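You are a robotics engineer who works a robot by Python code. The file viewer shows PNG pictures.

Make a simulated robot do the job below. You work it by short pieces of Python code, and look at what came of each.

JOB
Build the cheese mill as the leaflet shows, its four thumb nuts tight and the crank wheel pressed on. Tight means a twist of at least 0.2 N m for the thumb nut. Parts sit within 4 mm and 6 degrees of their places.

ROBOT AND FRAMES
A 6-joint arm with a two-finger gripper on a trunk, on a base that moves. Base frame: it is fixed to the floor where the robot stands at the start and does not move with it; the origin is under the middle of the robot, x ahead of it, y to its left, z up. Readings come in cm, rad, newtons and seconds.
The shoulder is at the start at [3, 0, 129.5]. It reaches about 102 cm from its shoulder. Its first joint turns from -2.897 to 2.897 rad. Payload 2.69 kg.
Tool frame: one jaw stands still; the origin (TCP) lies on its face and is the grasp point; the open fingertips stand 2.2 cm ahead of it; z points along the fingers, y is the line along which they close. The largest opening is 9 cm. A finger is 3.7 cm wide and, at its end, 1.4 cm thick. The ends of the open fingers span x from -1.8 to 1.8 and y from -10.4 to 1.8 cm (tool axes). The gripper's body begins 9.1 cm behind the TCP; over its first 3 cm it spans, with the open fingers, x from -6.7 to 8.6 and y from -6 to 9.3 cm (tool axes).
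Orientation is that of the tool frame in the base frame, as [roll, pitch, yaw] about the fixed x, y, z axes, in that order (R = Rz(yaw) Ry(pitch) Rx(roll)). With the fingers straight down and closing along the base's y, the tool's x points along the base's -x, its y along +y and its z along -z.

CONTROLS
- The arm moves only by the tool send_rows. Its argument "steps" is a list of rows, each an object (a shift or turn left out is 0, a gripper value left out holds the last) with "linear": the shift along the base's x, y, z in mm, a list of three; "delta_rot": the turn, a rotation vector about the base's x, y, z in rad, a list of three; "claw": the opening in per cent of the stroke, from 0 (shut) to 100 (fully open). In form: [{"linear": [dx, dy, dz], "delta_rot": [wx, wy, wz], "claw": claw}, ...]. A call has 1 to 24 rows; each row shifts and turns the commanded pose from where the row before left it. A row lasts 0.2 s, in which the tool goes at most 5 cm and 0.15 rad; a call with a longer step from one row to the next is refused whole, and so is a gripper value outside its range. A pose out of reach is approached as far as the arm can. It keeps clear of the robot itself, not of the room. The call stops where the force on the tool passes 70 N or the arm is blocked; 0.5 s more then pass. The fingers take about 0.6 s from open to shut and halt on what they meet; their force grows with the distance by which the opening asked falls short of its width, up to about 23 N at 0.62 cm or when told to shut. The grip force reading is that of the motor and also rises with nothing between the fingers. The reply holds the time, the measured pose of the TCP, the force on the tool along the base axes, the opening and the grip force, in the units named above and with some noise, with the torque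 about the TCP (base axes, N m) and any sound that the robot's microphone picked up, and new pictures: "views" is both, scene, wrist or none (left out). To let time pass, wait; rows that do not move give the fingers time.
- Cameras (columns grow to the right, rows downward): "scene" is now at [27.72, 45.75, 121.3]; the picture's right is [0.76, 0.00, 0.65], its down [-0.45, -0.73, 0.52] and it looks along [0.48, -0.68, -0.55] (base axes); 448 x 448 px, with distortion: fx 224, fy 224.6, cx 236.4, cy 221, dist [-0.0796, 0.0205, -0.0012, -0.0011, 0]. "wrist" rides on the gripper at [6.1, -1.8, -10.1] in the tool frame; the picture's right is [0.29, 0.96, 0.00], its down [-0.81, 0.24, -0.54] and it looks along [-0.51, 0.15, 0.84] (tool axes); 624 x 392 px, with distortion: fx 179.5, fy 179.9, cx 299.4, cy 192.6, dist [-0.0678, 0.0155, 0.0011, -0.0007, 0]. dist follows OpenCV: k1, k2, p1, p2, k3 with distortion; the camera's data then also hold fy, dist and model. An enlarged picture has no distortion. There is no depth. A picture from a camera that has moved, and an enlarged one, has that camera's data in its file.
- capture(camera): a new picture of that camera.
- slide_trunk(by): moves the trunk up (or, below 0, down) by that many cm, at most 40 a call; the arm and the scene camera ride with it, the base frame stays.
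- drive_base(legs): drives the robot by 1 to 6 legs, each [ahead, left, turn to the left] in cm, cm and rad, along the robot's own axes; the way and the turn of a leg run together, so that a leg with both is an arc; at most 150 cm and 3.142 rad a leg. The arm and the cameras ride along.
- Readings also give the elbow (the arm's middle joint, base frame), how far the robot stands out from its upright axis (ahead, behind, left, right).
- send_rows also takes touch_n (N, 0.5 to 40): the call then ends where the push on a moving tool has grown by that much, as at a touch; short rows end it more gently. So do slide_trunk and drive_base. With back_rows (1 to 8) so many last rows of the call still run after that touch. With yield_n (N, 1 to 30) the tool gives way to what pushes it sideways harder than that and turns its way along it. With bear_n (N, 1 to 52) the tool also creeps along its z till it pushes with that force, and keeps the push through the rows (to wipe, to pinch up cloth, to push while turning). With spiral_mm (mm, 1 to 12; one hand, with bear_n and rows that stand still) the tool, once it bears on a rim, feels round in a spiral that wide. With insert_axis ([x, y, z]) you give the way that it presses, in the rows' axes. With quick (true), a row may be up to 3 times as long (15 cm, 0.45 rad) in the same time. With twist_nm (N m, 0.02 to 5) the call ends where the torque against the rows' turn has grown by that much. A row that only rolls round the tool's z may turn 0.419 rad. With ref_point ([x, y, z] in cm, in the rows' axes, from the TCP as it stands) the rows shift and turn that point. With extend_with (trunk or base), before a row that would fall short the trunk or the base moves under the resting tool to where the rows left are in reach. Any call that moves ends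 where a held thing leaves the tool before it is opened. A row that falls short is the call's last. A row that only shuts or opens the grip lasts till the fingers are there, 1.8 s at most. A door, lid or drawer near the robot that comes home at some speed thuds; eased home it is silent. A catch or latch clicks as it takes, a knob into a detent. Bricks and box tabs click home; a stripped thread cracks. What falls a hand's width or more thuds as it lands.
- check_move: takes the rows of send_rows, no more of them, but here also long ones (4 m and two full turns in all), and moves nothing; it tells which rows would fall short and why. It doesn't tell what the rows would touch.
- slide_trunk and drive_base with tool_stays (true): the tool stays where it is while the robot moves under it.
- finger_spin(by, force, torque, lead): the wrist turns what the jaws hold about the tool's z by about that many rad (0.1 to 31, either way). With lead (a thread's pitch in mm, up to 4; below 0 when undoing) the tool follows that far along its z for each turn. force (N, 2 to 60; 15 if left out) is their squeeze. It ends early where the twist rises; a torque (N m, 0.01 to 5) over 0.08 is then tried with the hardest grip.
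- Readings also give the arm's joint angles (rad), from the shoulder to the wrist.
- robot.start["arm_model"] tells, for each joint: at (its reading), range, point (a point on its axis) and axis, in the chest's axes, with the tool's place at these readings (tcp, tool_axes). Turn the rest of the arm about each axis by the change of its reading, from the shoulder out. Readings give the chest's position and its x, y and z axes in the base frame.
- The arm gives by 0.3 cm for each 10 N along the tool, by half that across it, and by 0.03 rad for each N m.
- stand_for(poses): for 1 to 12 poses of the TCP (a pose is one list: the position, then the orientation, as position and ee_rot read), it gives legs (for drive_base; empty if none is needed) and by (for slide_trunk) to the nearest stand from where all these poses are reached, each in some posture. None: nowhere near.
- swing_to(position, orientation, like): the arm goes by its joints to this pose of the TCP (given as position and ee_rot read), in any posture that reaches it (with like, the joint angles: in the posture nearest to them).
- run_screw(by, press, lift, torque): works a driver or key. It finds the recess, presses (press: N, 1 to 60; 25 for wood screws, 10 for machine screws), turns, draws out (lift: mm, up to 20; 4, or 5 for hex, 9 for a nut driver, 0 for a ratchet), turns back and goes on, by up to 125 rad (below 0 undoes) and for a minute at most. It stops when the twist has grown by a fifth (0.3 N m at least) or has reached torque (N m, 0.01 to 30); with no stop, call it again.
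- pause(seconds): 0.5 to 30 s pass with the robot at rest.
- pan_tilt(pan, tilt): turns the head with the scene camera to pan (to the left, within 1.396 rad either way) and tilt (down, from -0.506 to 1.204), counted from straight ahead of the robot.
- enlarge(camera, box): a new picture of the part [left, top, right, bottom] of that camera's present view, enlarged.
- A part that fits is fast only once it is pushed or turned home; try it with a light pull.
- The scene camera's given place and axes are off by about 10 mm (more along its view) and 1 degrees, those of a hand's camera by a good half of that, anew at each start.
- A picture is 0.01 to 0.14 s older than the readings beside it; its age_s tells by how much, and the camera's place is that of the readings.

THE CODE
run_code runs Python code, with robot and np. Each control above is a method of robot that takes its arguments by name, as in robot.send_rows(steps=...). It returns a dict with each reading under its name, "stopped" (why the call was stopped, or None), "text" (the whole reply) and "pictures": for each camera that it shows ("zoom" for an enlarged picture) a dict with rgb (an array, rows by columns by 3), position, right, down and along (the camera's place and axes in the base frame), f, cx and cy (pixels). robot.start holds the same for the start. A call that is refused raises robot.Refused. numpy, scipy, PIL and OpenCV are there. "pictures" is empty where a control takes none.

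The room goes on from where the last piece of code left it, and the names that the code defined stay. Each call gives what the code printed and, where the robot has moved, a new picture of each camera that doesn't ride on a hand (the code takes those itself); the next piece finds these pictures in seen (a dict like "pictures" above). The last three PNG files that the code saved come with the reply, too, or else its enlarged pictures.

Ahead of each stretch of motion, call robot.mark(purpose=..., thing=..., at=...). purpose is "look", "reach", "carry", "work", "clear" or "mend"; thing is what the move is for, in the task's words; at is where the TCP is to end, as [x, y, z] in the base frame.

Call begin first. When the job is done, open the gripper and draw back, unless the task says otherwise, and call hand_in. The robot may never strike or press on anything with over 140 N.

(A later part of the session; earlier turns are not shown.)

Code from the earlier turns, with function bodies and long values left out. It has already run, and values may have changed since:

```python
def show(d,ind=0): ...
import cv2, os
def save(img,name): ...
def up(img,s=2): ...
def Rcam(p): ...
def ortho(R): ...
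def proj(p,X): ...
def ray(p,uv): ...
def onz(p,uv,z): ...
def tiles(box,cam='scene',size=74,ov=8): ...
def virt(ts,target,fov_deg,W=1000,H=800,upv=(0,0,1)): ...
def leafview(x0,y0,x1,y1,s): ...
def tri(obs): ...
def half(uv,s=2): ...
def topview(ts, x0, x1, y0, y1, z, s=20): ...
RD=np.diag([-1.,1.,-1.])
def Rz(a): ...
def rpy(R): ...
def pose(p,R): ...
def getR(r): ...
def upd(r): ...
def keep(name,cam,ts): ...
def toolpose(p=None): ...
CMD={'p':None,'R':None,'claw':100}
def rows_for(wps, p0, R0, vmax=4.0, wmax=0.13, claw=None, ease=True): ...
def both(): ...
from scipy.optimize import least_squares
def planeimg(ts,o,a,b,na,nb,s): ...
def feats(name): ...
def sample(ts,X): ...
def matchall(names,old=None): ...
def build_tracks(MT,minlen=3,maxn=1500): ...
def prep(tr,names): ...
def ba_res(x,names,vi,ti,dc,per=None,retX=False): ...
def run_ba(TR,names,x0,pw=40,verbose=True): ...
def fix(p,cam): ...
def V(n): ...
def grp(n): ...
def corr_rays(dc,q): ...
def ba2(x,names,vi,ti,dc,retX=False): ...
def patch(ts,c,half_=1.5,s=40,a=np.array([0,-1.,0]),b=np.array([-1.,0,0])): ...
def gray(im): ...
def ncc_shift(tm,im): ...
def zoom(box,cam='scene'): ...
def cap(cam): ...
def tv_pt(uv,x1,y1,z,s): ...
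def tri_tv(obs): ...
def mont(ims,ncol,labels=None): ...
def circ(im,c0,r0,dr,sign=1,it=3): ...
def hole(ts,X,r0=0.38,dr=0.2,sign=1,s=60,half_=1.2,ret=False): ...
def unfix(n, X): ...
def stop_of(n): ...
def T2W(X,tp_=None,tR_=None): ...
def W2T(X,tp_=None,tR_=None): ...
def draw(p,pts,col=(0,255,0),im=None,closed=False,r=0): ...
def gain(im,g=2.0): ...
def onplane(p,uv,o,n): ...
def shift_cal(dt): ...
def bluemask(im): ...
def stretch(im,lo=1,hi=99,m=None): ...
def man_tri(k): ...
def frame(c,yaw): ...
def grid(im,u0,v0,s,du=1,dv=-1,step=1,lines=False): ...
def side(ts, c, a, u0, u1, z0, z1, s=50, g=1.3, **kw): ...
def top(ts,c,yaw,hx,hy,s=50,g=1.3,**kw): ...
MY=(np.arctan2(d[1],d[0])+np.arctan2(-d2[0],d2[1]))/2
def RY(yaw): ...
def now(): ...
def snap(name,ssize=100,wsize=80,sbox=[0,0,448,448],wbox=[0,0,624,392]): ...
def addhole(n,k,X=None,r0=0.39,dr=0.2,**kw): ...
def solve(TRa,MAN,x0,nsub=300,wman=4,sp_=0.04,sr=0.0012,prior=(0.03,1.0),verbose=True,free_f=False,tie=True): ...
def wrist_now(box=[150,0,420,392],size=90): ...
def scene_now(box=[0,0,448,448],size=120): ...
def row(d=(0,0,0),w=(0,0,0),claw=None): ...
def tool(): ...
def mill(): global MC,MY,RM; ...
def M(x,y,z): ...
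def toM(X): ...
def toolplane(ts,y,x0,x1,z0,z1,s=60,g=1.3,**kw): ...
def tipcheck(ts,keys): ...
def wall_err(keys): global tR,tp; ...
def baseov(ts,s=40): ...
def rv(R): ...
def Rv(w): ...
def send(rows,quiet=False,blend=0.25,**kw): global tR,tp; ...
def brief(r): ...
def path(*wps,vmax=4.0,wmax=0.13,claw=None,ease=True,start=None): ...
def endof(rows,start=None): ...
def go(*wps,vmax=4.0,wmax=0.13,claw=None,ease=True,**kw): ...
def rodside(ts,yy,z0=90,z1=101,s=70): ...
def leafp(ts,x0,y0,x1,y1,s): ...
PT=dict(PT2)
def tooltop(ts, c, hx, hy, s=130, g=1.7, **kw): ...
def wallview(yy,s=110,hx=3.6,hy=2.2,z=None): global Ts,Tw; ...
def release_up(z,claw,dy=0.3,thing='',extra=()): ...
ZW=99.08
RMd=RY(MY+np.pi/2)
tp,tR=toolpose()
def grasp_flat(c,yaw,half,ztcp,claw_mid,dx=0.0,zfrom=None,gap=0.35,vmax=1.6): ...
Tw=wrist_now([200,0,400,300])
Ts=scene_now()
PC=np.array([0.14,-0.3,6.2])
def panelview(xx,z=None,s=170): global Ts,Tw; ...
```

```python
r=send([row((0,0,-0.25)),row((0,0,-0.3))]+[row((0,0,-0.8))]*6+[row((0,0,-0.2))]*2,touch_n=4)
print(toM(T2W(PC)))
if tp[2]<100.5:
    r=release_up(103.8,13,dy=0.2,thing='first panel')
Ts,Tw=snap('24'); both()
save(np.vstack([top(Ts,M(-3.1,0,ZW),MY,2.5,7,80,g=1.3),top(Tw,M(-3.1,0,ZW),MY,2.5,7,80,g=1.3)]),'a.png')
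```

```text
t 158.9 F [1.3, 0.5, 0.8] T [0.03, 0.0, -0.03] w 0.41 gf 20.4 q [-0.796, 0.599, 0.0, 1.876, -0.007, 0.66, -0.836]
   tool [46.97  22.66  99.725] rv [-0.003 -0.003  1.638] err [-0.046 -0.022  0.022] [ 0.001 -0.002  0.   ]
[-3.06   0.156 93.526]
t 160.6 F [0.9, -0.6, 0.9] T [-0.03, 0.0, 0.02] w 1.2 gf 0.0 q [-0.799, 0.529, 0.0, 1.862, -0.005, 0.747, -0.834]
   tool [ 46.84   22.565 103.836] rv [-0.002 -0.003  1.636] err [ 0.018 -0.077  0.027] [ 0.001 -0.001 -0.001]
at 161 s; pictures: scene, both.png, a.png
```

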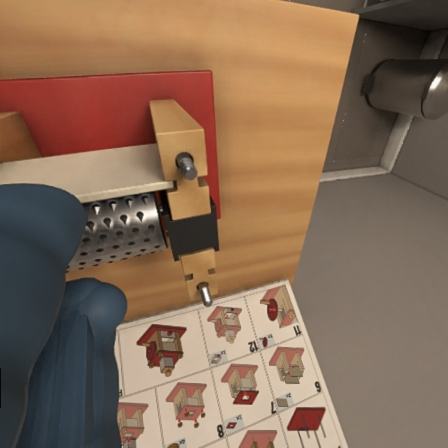

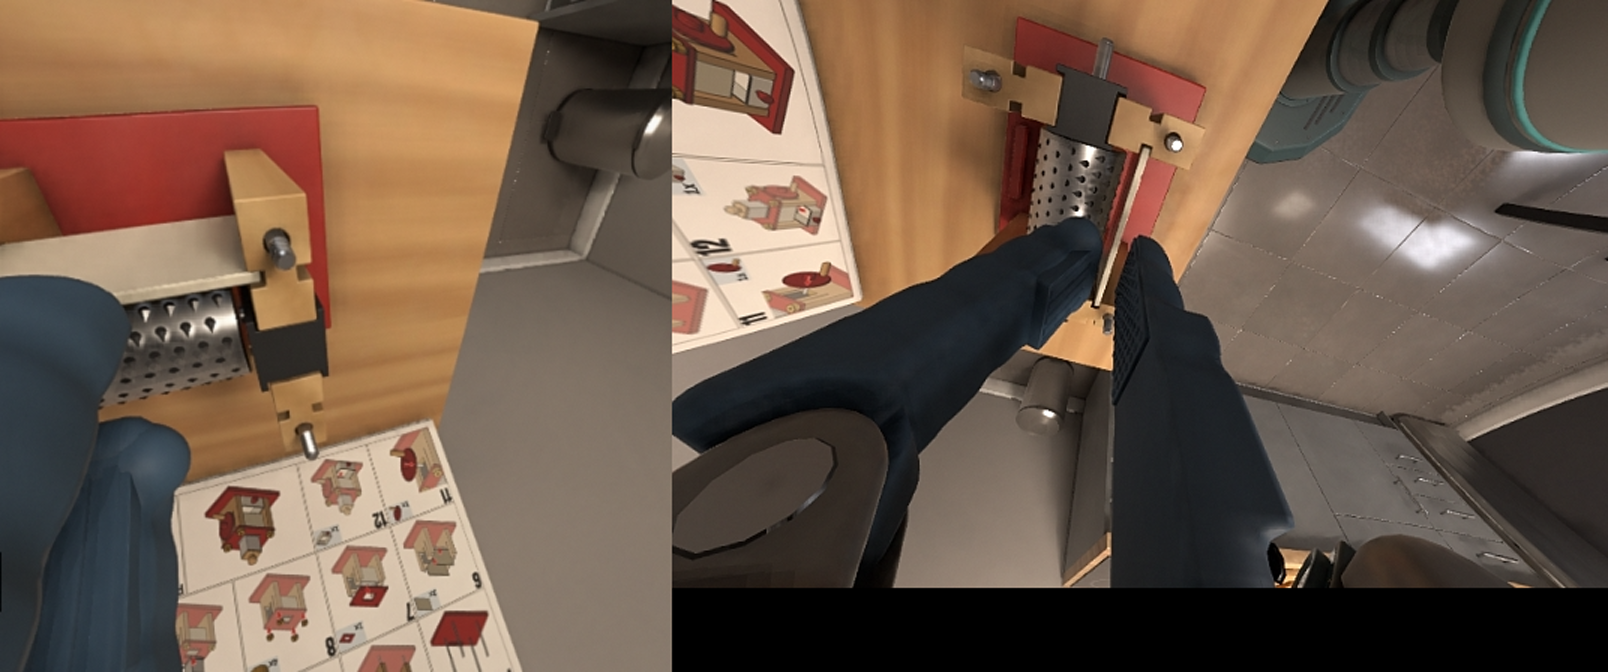

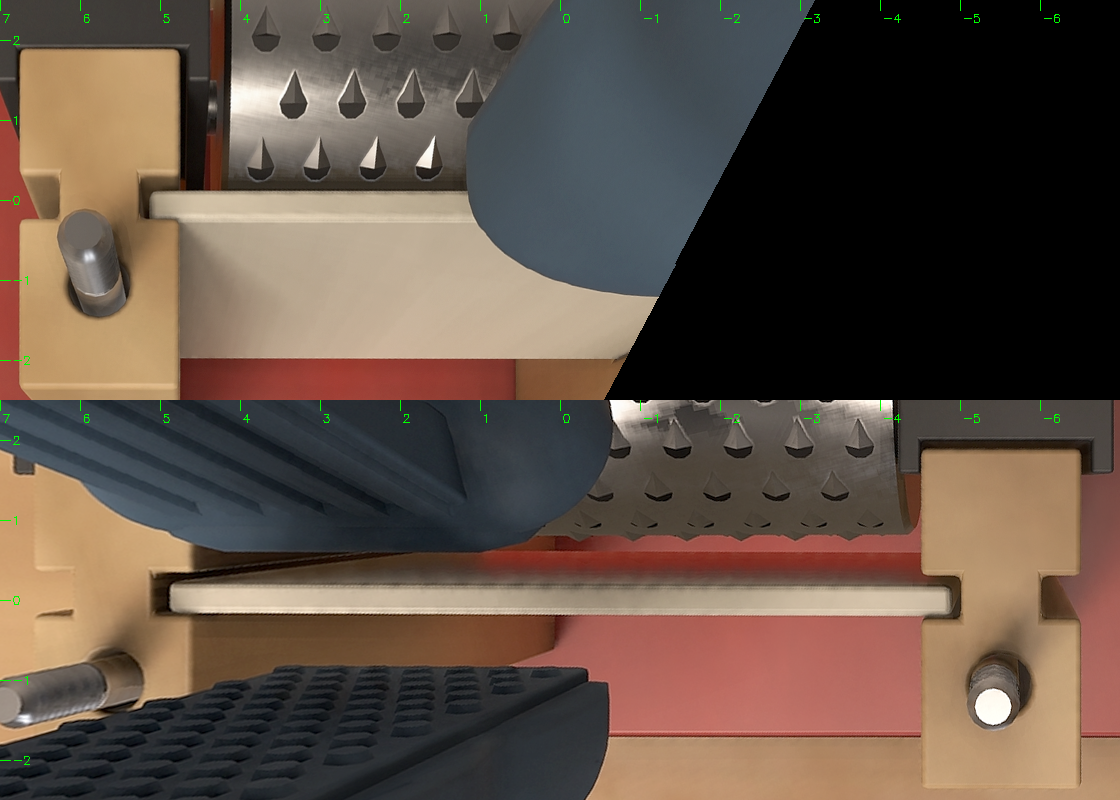

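```python
p2=np.array([77.1,-18.9,92.85]); p2y=np.radians(2.4)
g=p2+Rz(p2y)@[-0.65,0,0]
robot.mark(purpose='reach',thing='second panel',at=[g[0],g[1],92.7])
r=go((M(-1,-9,105),None),((g[0]-1.5,g[1]+1.5,100.5),RY(p2y+np.pi/2)),((g[0],g[1],98.5),None),((g[0],g[1],96.3),None),vmax=4.2,claw=17)
Ts,Tw=snap('25'); both()
save(np.vstack([top(Tw,p2,p2y,2,7,90,g=1.3),top(Ts,p2,p2y,2,7,90,g=1.3)]),'a.png')
```

```text
t 164.6 F [0.0, 0.2, 0.4] T [0.0, 0.0, 0.02] w 1.48 gf 0.1 q [0.059, 0.916, 0.0, 1.34, -0.003, 0.885, -1.672]
   tool [ 76.198 -19.102  96.175] rv [0.003 0.004 1.614] err [-0.189 -0.131 -0.094] [-0.001  0.004  0.001]
at 165 s; pictures: scene, both.png, a.png
```

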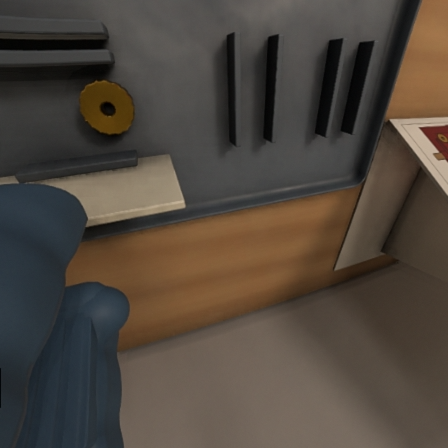

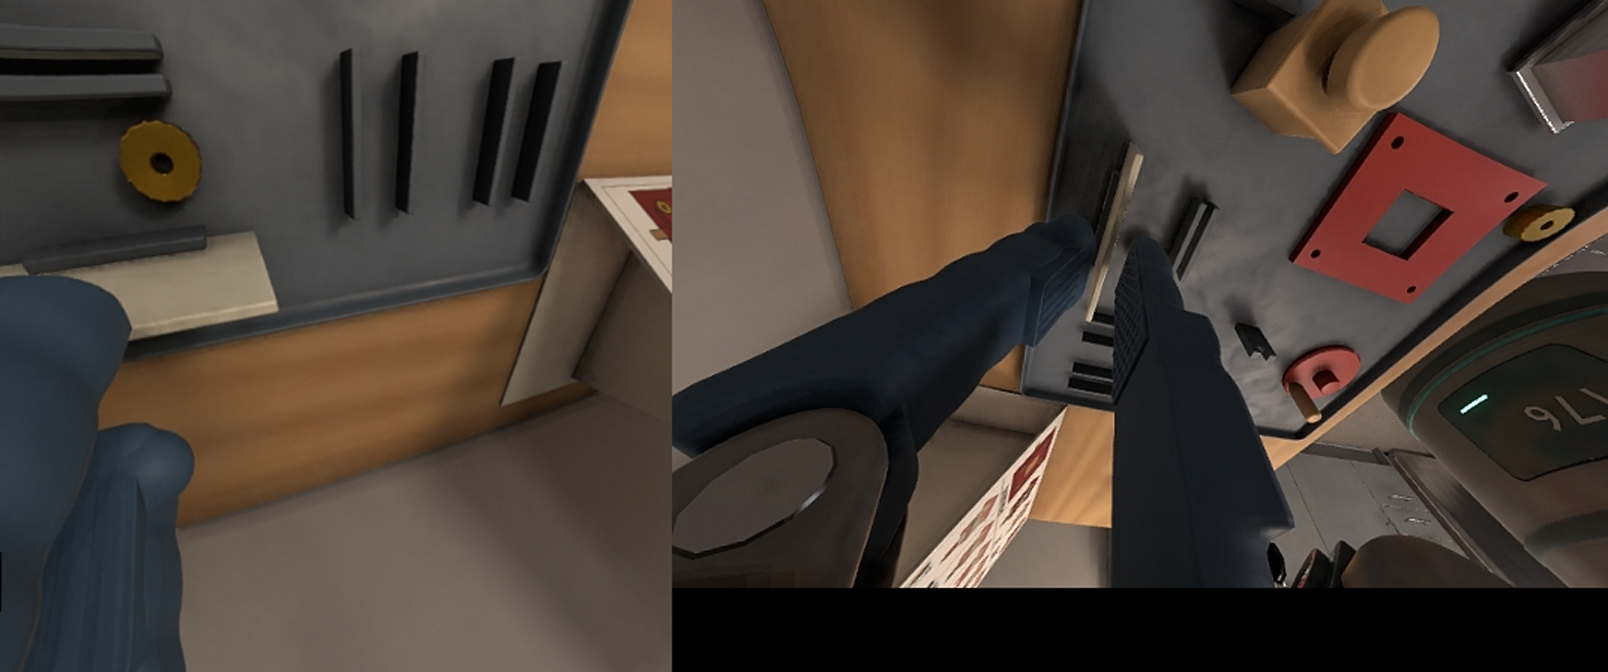

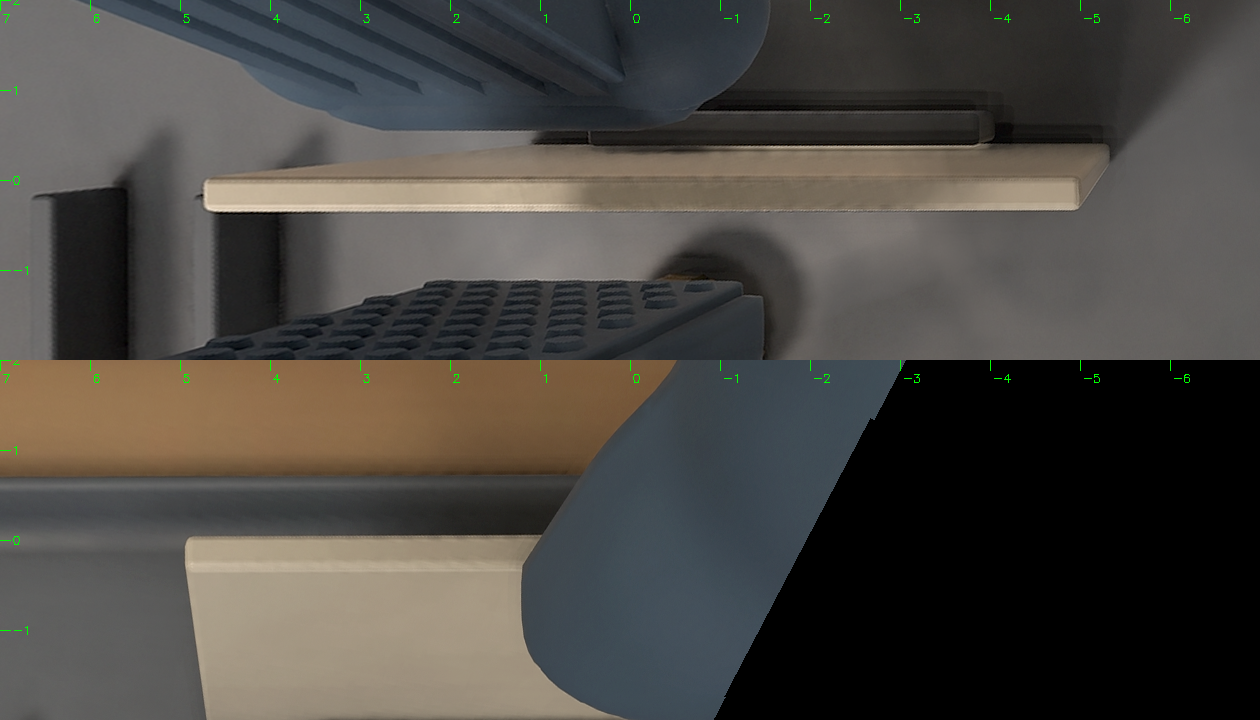

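```python
r=grasp_flat(p2+Rz(p2y)@[-0.13,-0.08,0],p2y+np.pi/2,0.16,92.75,7,vmax=1.3)
Tw=wrist_now([200,0,400,300]); Ts=scene_now()
save(np.hstack([tooltop(Tw,(0,-0.3,-0.05),6,1.5,80,g=1.3),tooltop(Ts,(0,-0.3,-0.05),6,1.5,80,g=1.3),toolplane(Ts,-0.08,-6,2,-2,10,80)]),'a.png')
if 0.25<r['grip_width']<0.55:
    robot.mark(purpose='carry',thing='second panel',at=M(2.85,0.2,100.1).tolist())
    r=go((CMD['p']+[0,0,3],None),(CMD['p']+[-2,1,8.5],None),(M(6,-19,108),RMd),(M(2.9,-1.5,108.7),None),(M(2.88,0.25,107.6),None),vmax=4.0,quiet=True)
    r=go((M(2.88,0.25,105.8),None),vmax=0.6)
    print(toM(T2W(PC))); panelview(3.1)
```

```text
t 167.3 F [0.3, 0.3, -0.6] T [0.0, -0.02, 0.04] w 0.38 gf 20.0 q [0.061, 0.977, 0.0, 1.325, -0.002, 0.836, -1.674]
   >> mean force: [0.16, 0.29, -0.45]
   tool [ 76.571 -19.109  92.634] rv [ 0.001 -0.001  1.615] err [-0.1   -0.084 -0.087] [0.001 0.    0.002]
t 172.7 F [-0.6, 0.0, -0.8] T [0.02, 0.01, 0.01] w 0.38 gf 20.5 q [-0.724, 0.593, 0.0, 1.67, -0.003, 0.873, -0.913]
   tool [ 53.195  23.098 105.923] rv [-0.002 -0.001  1.64 ] err [-0.02   0.044  0.092] [-0.    -0.001  0.001]
[ 3.17   0.168 99.724]
cams [-4.307 -0.18  11.822] [ 1.681 -0.43  16.415]
at 173 s; pictures: scene, a.png, b.png
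```

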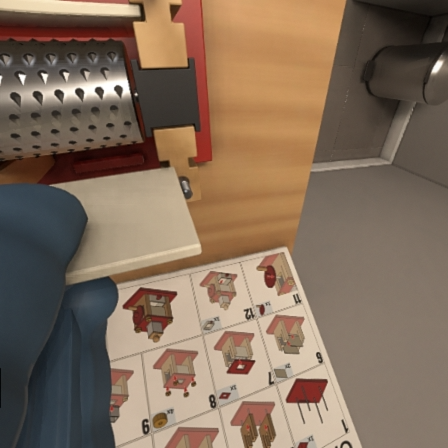

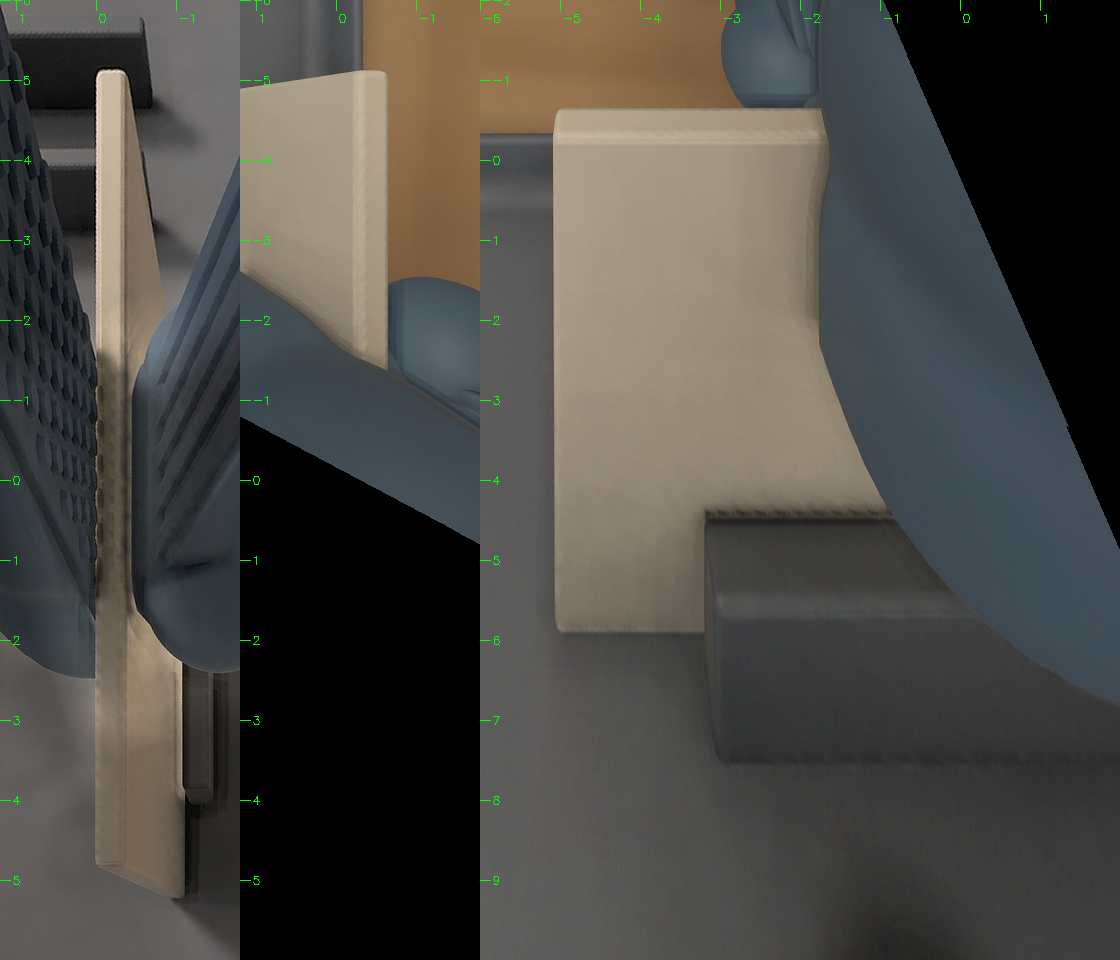

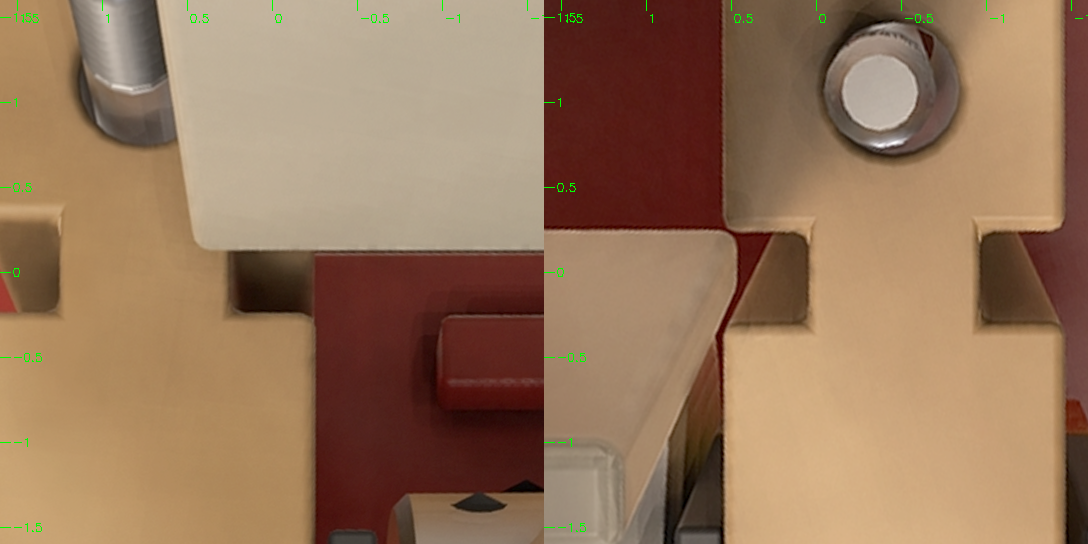

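```python
PC=np.array([-0.15,-0.3,6.2]); print(toM(T2W(PC)))
r=send([row(RM@[-0.08,-0.24,-0.35],(0,0,-0.003)),row()])
print(toM(T2W(PC))); panelview(3.1)
```

```text
[ 3.17   0.458 99.724]
t 173.3 F [0.0, 0.2, -0.3] T [-0.03, -0.01, 0.01] w 0.38 gf 20.4 q [-0.723, 0.595, 0.0, 1.681, -0.003, 0.864, -0.906]
   tool [ 53.132  22.875 105.588] rv [0.001 0.002 1.629] err [-0.015  0.05   0.08 ] [-0.001  0.002 -0.005]
[ 3.069  0.234 99.387]
cams [-4.386 -0.405 11.47 ] [ 1.576 -0.665 16.074]
at 173 s; pictures: scene, b.png
```

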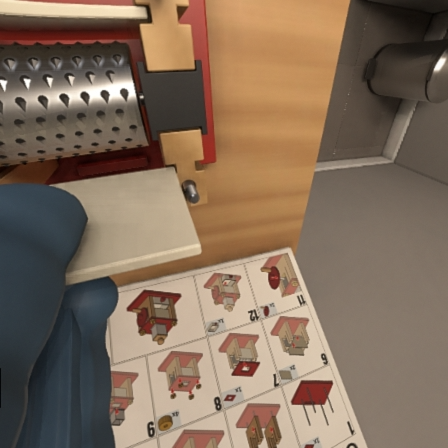

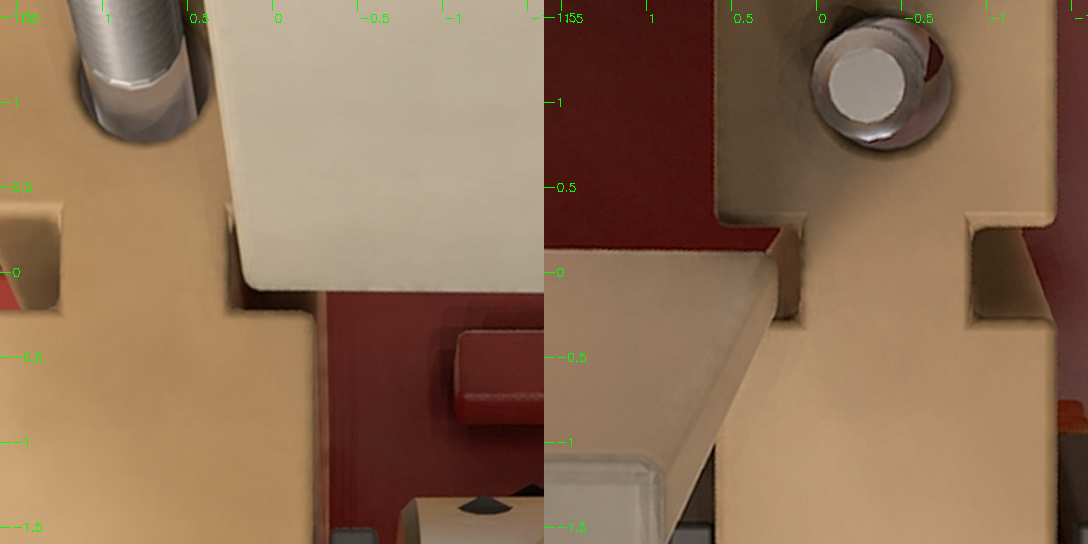

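```python
r=send([row(RM@[0.05,0,-0.25]),row((0,0,-0.3))]+[row((0,0,-0.75))]*6+[row((0,0,-0.15))]*2,touch_n=4)
print(toM(T2W(PC)))
if tp[2]<100.8:
    r=release_up(103.8,13,dy=0.15,thing='second panel')
Ts,Tw=snap('26'); both()
save(np.vstack([top(Ts,M(0,0,ZW),MY,6,8,50,g=1.3),top(Tw,M(0,0,ZW),MY,6,8,50,g=1.3)]),'a.png')
```

```text
t 176.4 F [-1.0, 0.4, -0.4] T [0.01, 0.05, 0.03] w 0.38 gf 20.0 q [-0.721, 0.677, 0.0, 1.7, -0.003, 0.763, -0.908]
   tool [ 53.286  23.027 100.066] rv [0.    0.002 1.632] err [ 0.067  0.148 -0.069] [-0.001  0.001 -0.002]
[ 3.235  0.375 93.866]
t 177.7 F [0.6, -0.9, 0.4] T [0.01, 0.01, -0.02] w 1.18 gf 0.1 q [-0.723, 0.62, 0.0, 1.688, -0.003, 0.833, -0.906]
   tool [ 53.086  22.857 103.948] rv [-0.     0.001  1.63 ] err [ 0.013 -0.009  0.111] [-0.     0.    -0.003]
at 178 s; pictures: scene, both.png, a.png
```

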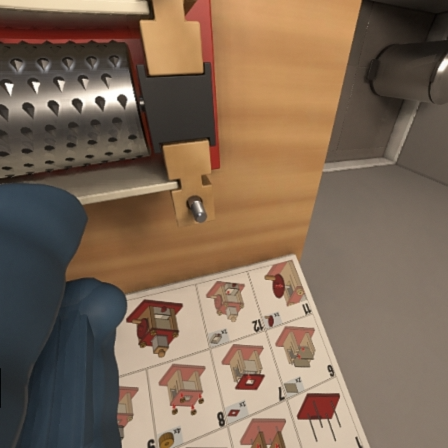

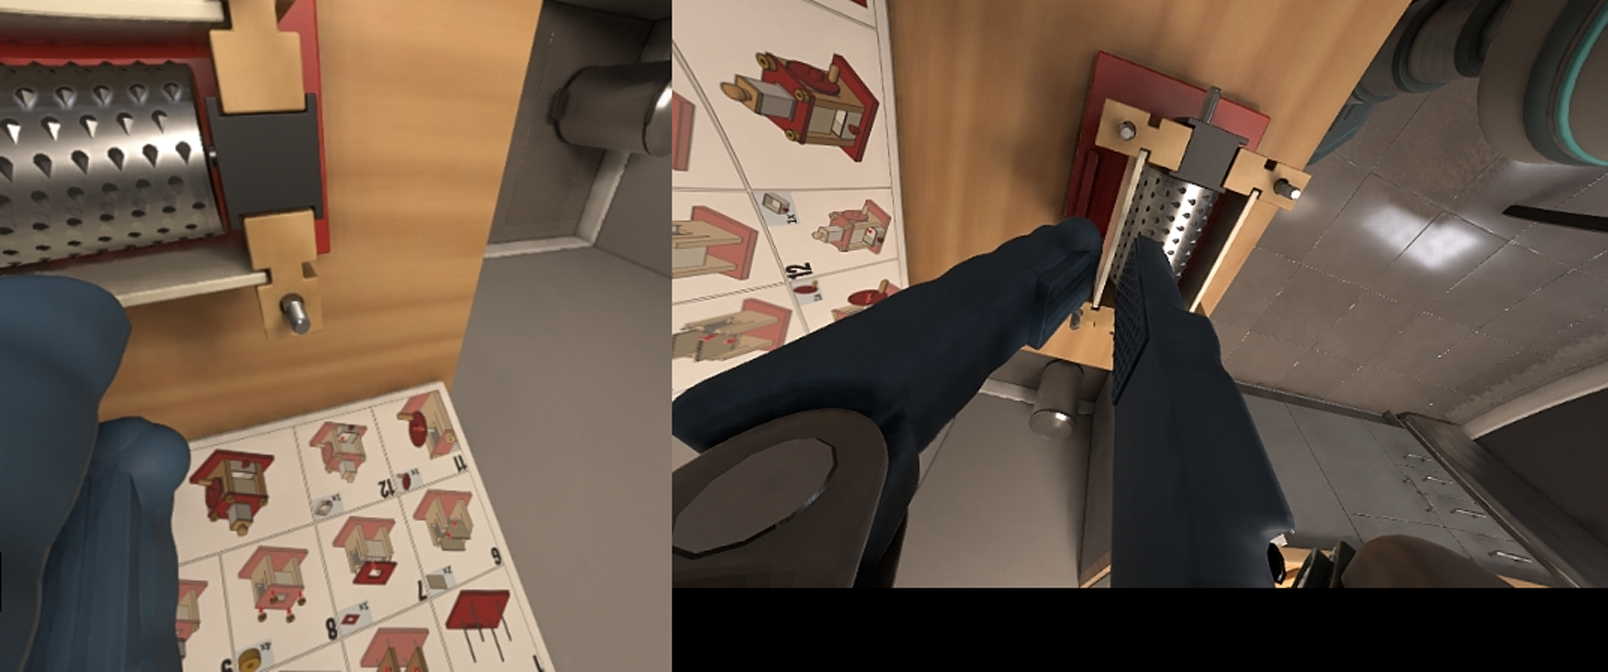

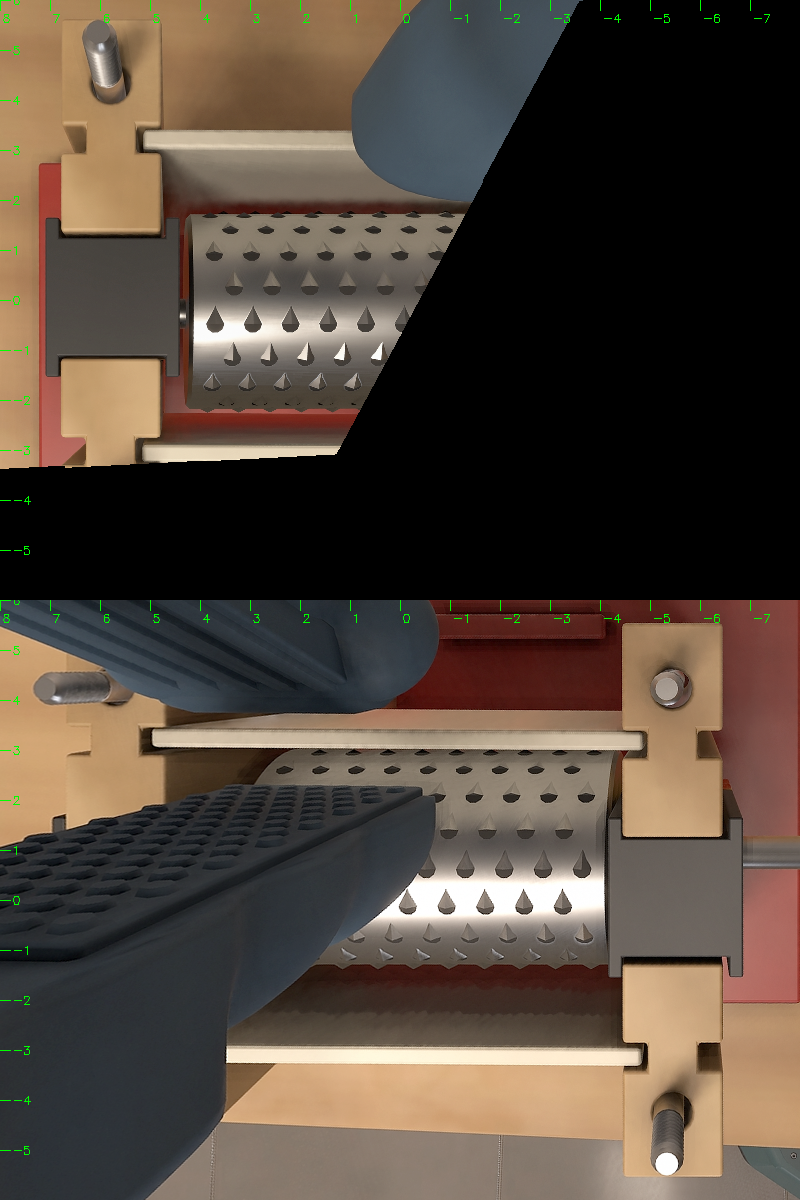

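```python
def Rx(a): return Rv([a,0,0])
pc=np.mean([PT['ph%d'%i] for i in range(4)],0); d=PT['ph0']+PT['ph1']-PT['ph2']-PT['ph3']; py=np.arctan2(d[1],d[0]); print(pc,py)
LEAN=np.radians(6)
Rp=Rz(py)@Rx(LEAN)@RD
g=pc+Rz(py)@[0,5.85,0]
robot.mark(purpose='reach',thing='top plate',at=[g[0],g[1],88.65])
r=go((M(3.5,-9,105),RY(1.25)),((g[0],g[1]+3,99),Rp),((g[0],g[1],96.5),None),((g[0],g[1],94),None),vmax=4.0,wmax=0.14,claw=47)
Ts,Tw=snap('27'); both()
save(np.hstack([top(Tw,pc,py,8,7,55,g=1.3),top(Ts,pc,py,8,7,55,g=1.3)]),'a.png')
```

```text
[ 55.46  -26.289  87.159] 0.031235626613464126
t 181.8 F [0.7, 0.5, 0.7] T [-0.03, -0.02, -0.04] w 4.21 gf 0.1 q [0.169, 0.613, 0.0, 2.094, 0.227, 0.463, -0.407]
   tool [ 55.392 -20.402  94.191] rv [0.104 0.002 0.032] err [0.086 0.029 0.143] [-0.     0.     0.001]
at 182 s; pictures: scene, both.png, a.png
```

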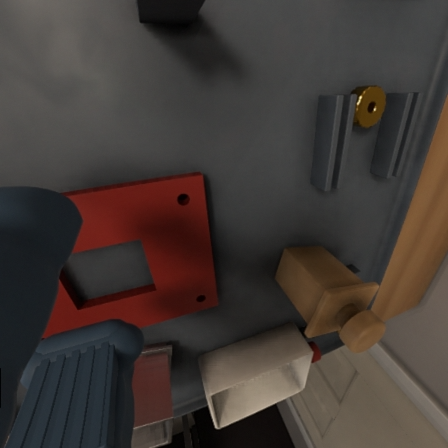

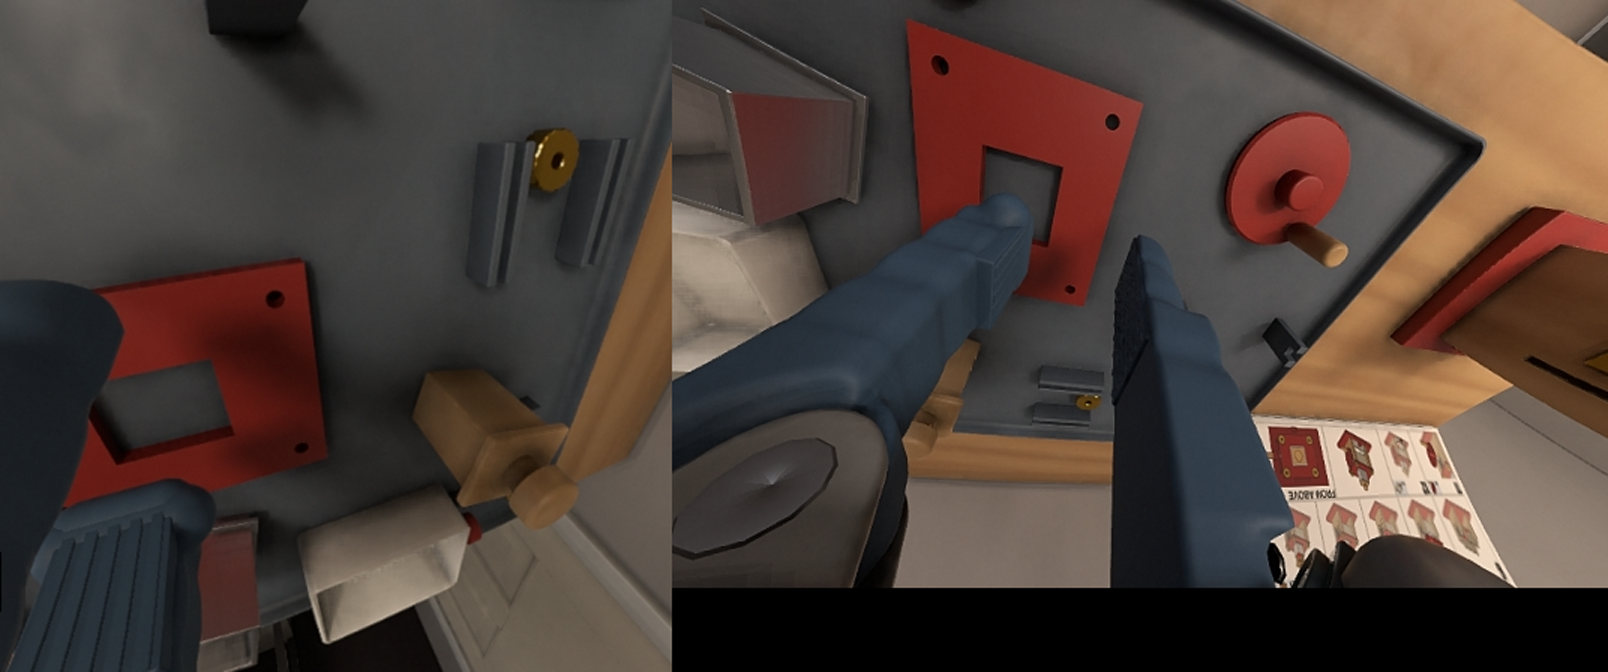

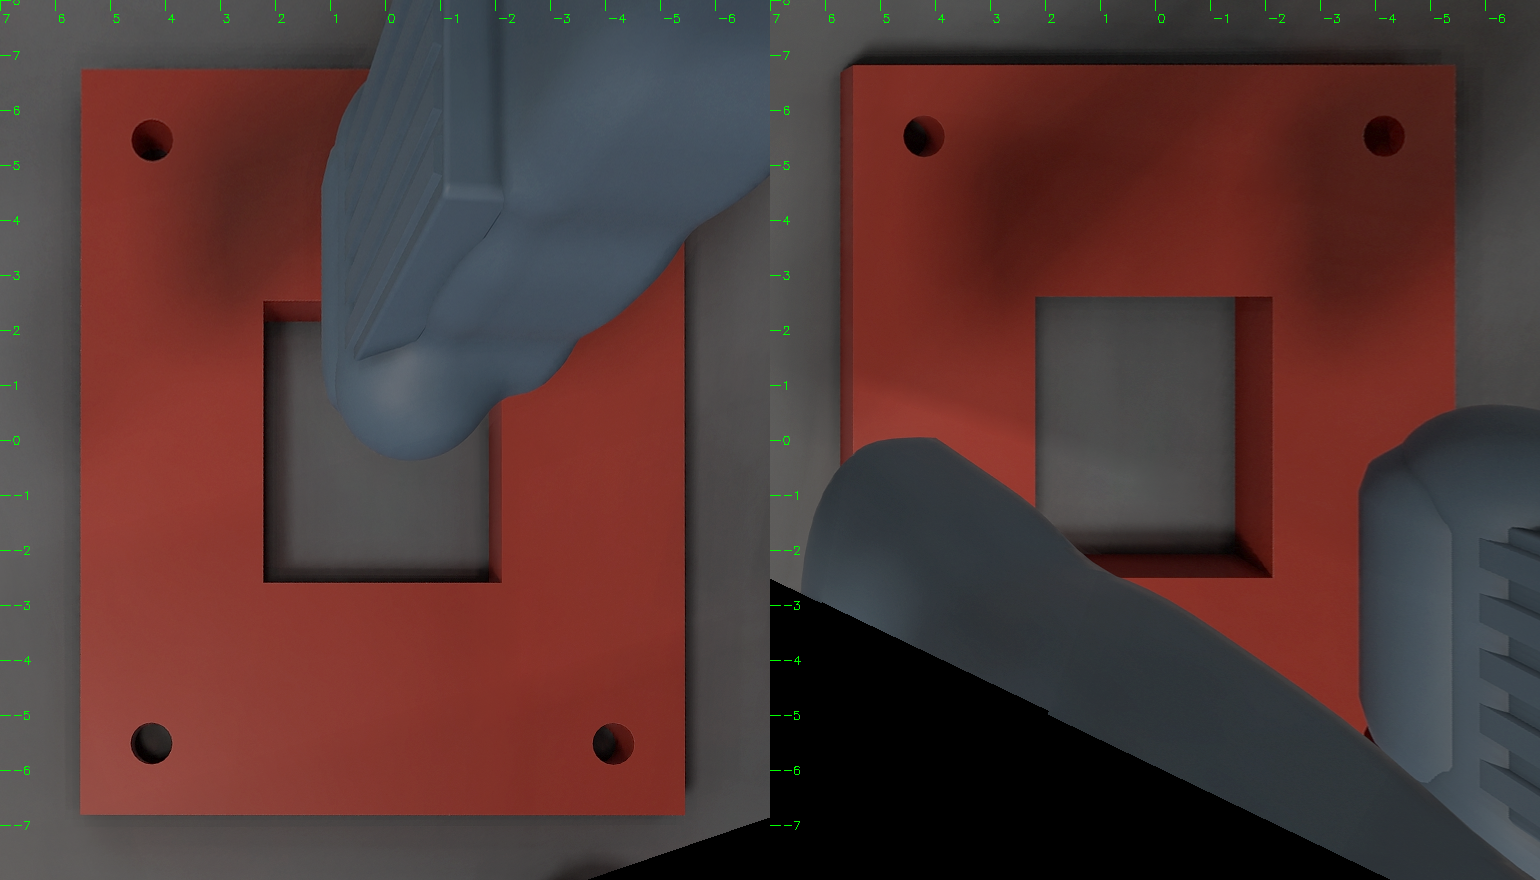

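```python
g=pc+Rz(py)@[0,5.8,0]
rows=path(((g[0],g[1],93),None),((g[0],g[1],89.3),None),vmax=1.0,ease=False)+[row((0,0,-0.25))]*5
r=send(rows,touch_n=4)
print((tp-pc)@Rz(py))
Ts,Tw=snap('28'); both()
save(np.hstack([top(Tw,pc+Rz(py)@[0,3.5,0],py,4,4,90,g=1.3),top(Ts,pc+Rz(py)@[0,3.5,0],py,4,4,90,g=1.3)]),'a.png')
```

```text
t 185.3 F [0.7, 0.7, 1.8] T [-0.08, -0.04, 0.04] w 4.21 gf 0.1 q [0.169, 0.74, 0.0, 2.08, 0.29, 0.353, -0.476]
   >> stopped in row 10: the force on the tool changed by as much as was asked; the commanded pose now lies on the row's line, as far along as the tool got
   tool [ 55.443 -20.427  88.622] rv [ 0.103 -0.     0.034] err [0.164 0.065 0.   ] [-0.002 -0.002  0.002]
[0.166 5.86  1.463]
at 185 s; pictures: scene, both.png, a.png
```

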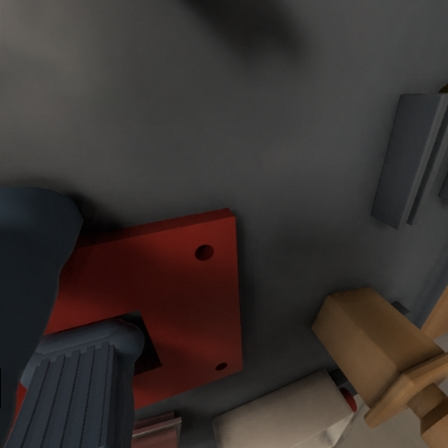

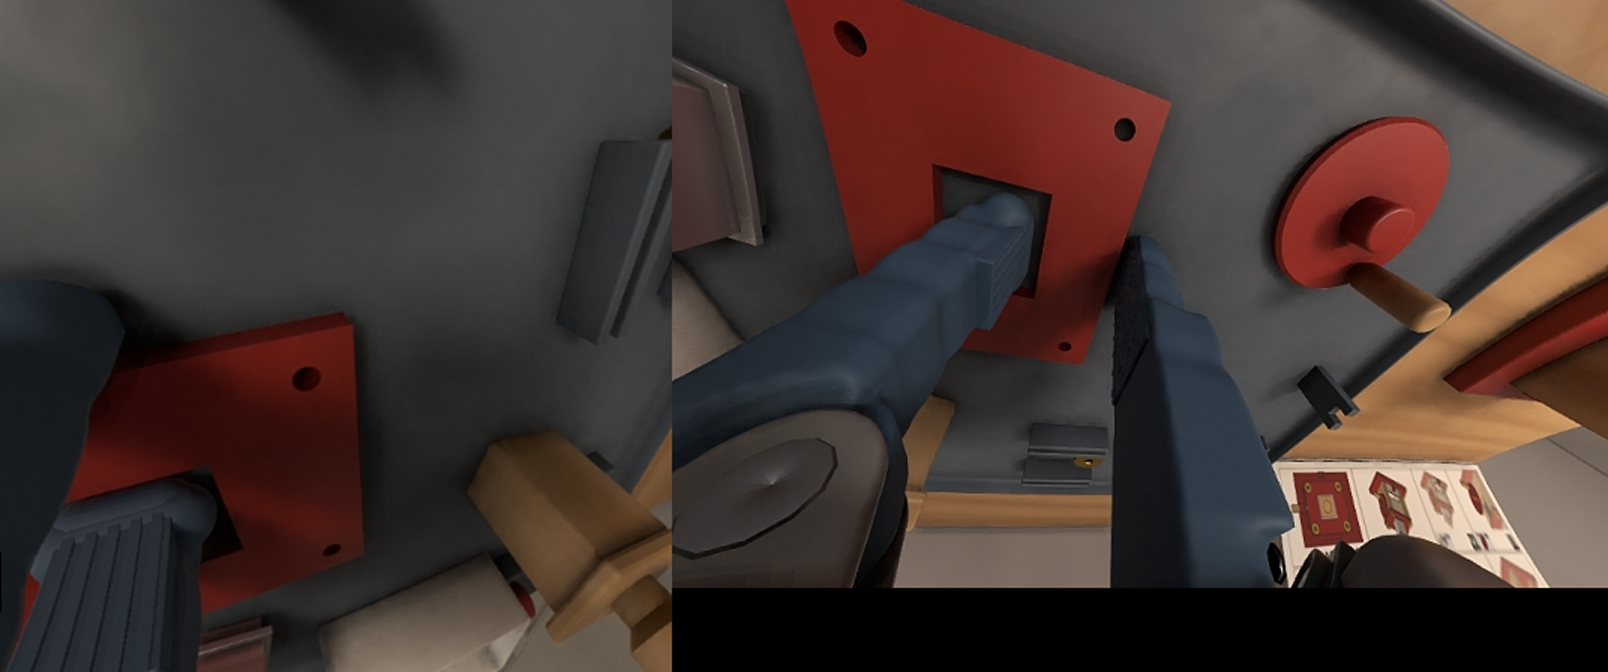

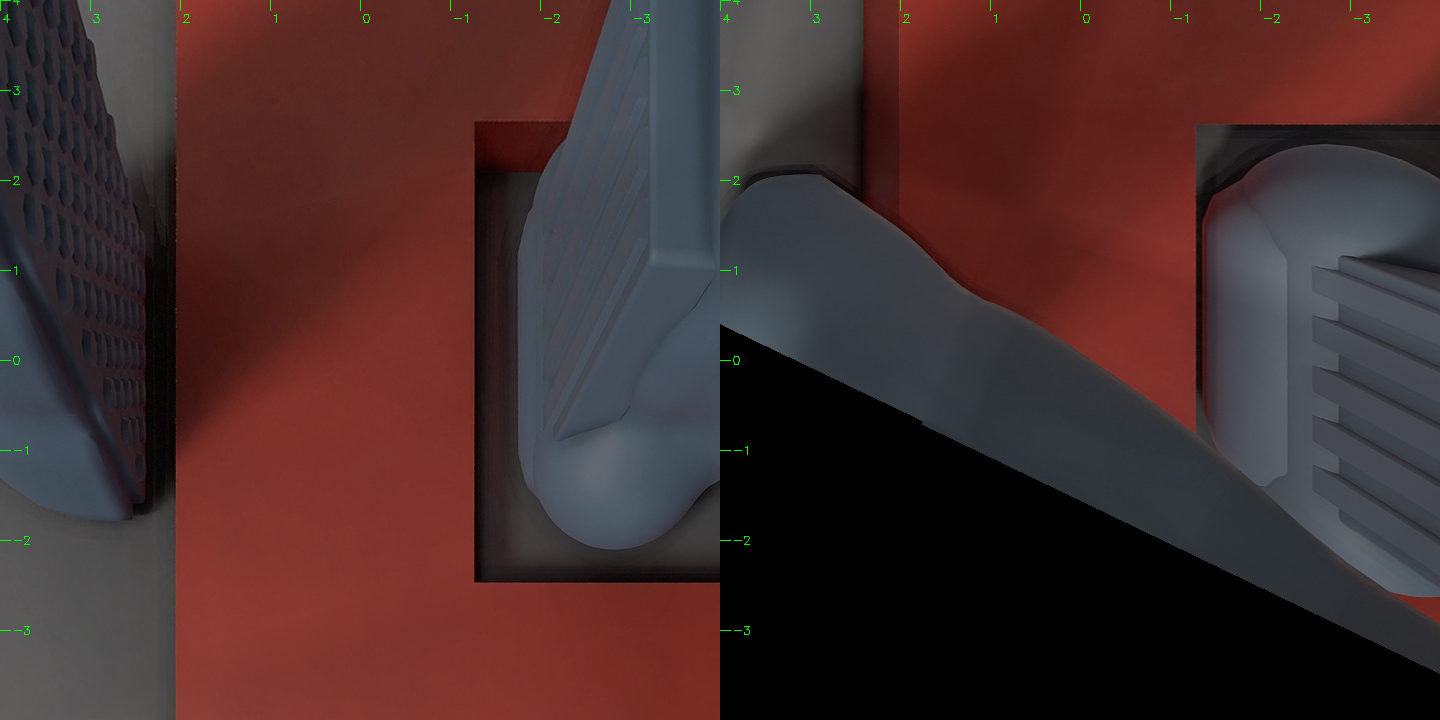

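```python
r=send([row(Rz(py)@[0,-0.3,0.0],claw=42),row(claw=0),row()])
def plate_pose(Tw,Ts,guessR,guessc,verbose=True):
    # fit the held plate to the holes that the cameras see
    HL={'a':(5.5,4.2),'b':(5.5,-4.2),'c':(-5.5,4.2),'d':(-5.5,-4.2)}
    R,c=guessR,guessc
    for it in range(2):
        obs=[];ims=[]
        for ts,keys in[(Tw,'acd'),(Ts,'ab')]:
            for k in keys:
                X=c+R@np.array([*HL[k],0]); s=60; h=1.2
                im=patch(ts,X,h,s,-R[:,1],-R[:,0]); cc,rr=circ(im,[h*s]*2,0.37*s,(0.22 if it==0 else 0.1)*s,0)
                Xn=X-R[:,1]*(cc[0]/s-h)-R[:,0]*(cc[1]/s-h)
                im=gain(im,1.5).copy(); cv2.circle(im,(int(cc[0]*16),int(cc[1]*16)),int(rr*16),(0,255,0),1,cv2.LINE_AA,4); ims.append(im)
                if abs(rr/s-0.37)<0.04: obs.append((ts[0]['position'],Xn,np.array([*HL[k],0])))
        def f(z):
            R2=Rv(z[3:])@R; out=[]
            for o,Xn,L in obs:
                d=(Xn-o)/np.linalg.norm(Xn-o); out+=list(np.cross(d,c+z[:3]+R2@L-o))
            return np.r_[out,z[3:]*0.3,z[:3]*0.03]
        s_=least_squares(f,np.zeros(6)); c=c+s_.x[:3]; R=Rv(s_.x[3:])@R
    if verbose: print('n',len(obs),'res',np.abs(s_.fun).max())
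    save(mont(ims,5),'h.png')
    return R,c
if 3.0<r['grip_width']<3.7:
    tp0,tR0=tp.copy(),tR.copy()
    Ts,Tw=snap('29'); Rq,cq=plate_pose(Tw,Ts,Rz(py),pc+[0.05,0.04,0]); print(cq,rv(Rq))
    PLR=tR.T@Rq; PLc=W2T(cq); print('in hand',PLc,rv(PLR@Rv([np.pi,0,0]).T@Rz(np.pi).T))
    robot.mark(purpose='carry',thing='top plate',at=M(-5.6,0,101.4).tolist())
    r=send([row((0,0,0.4)),row((0,0,1.0)),row((0,0,1.0)),row((0,0,0.5))])
    Ts,Tw=snap('30'); Rq,cq=plate_pose(Tw,Ts,tR@PLR,T2W(PLc)); print(cq,rv(Rq))
    PLR=tR.T@Rq; PLc=W2T(cq); print('in hand',PLc,rv(PLR@Rv([np.pi,0,0]).T@Rz(np.pi).T))
both()
```

```text
t 186.1 F [0.1, 0.6, 1.8] T [0.01, 0.19, 0.02] w 3.26 gf 23.0 q [0.176, 0.742, 0.0, 2.077, 0.29, 0.358, -0.485]
   >> mean force: [0.41, 0.26, 0.27]
   tool [ 55.397 -20.777  88.572] rv [0.105 0.002 0.034] err [ 0.082  0.011 -0.037] [0.    0.    0.002]
n 5 res 0.025360934158002113
[ 55.503 -26.169  87.111] [0.001 0.002 0.032]
in hand [ 0.078 -5.517  0.889] [0.104 0.001 0.002]
t 187.3 F [0.1, 0.2, -2.2] T [0.16, 0.01, 0.01] w 3.26 gf 23.1 q [0.178, 0.672, 0.0, 2.089, 0.26, 0.417, -0.454]
   tool [ 55.211 -20.785  91.56 ] rv [0.107 0.004 0.034] err [-0.078  0.002  0.038] [0.002 0.001 0.001]
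n 5 res 0.05112283273559015
[ 55.384 -26.172  90.068] [-0.     0.002  0.033]
in hand [ 0.008 -5.518  0.907] [ 0.107 -0.     0.001]
at 187 s; pictures: scene, h.png, both.png
```

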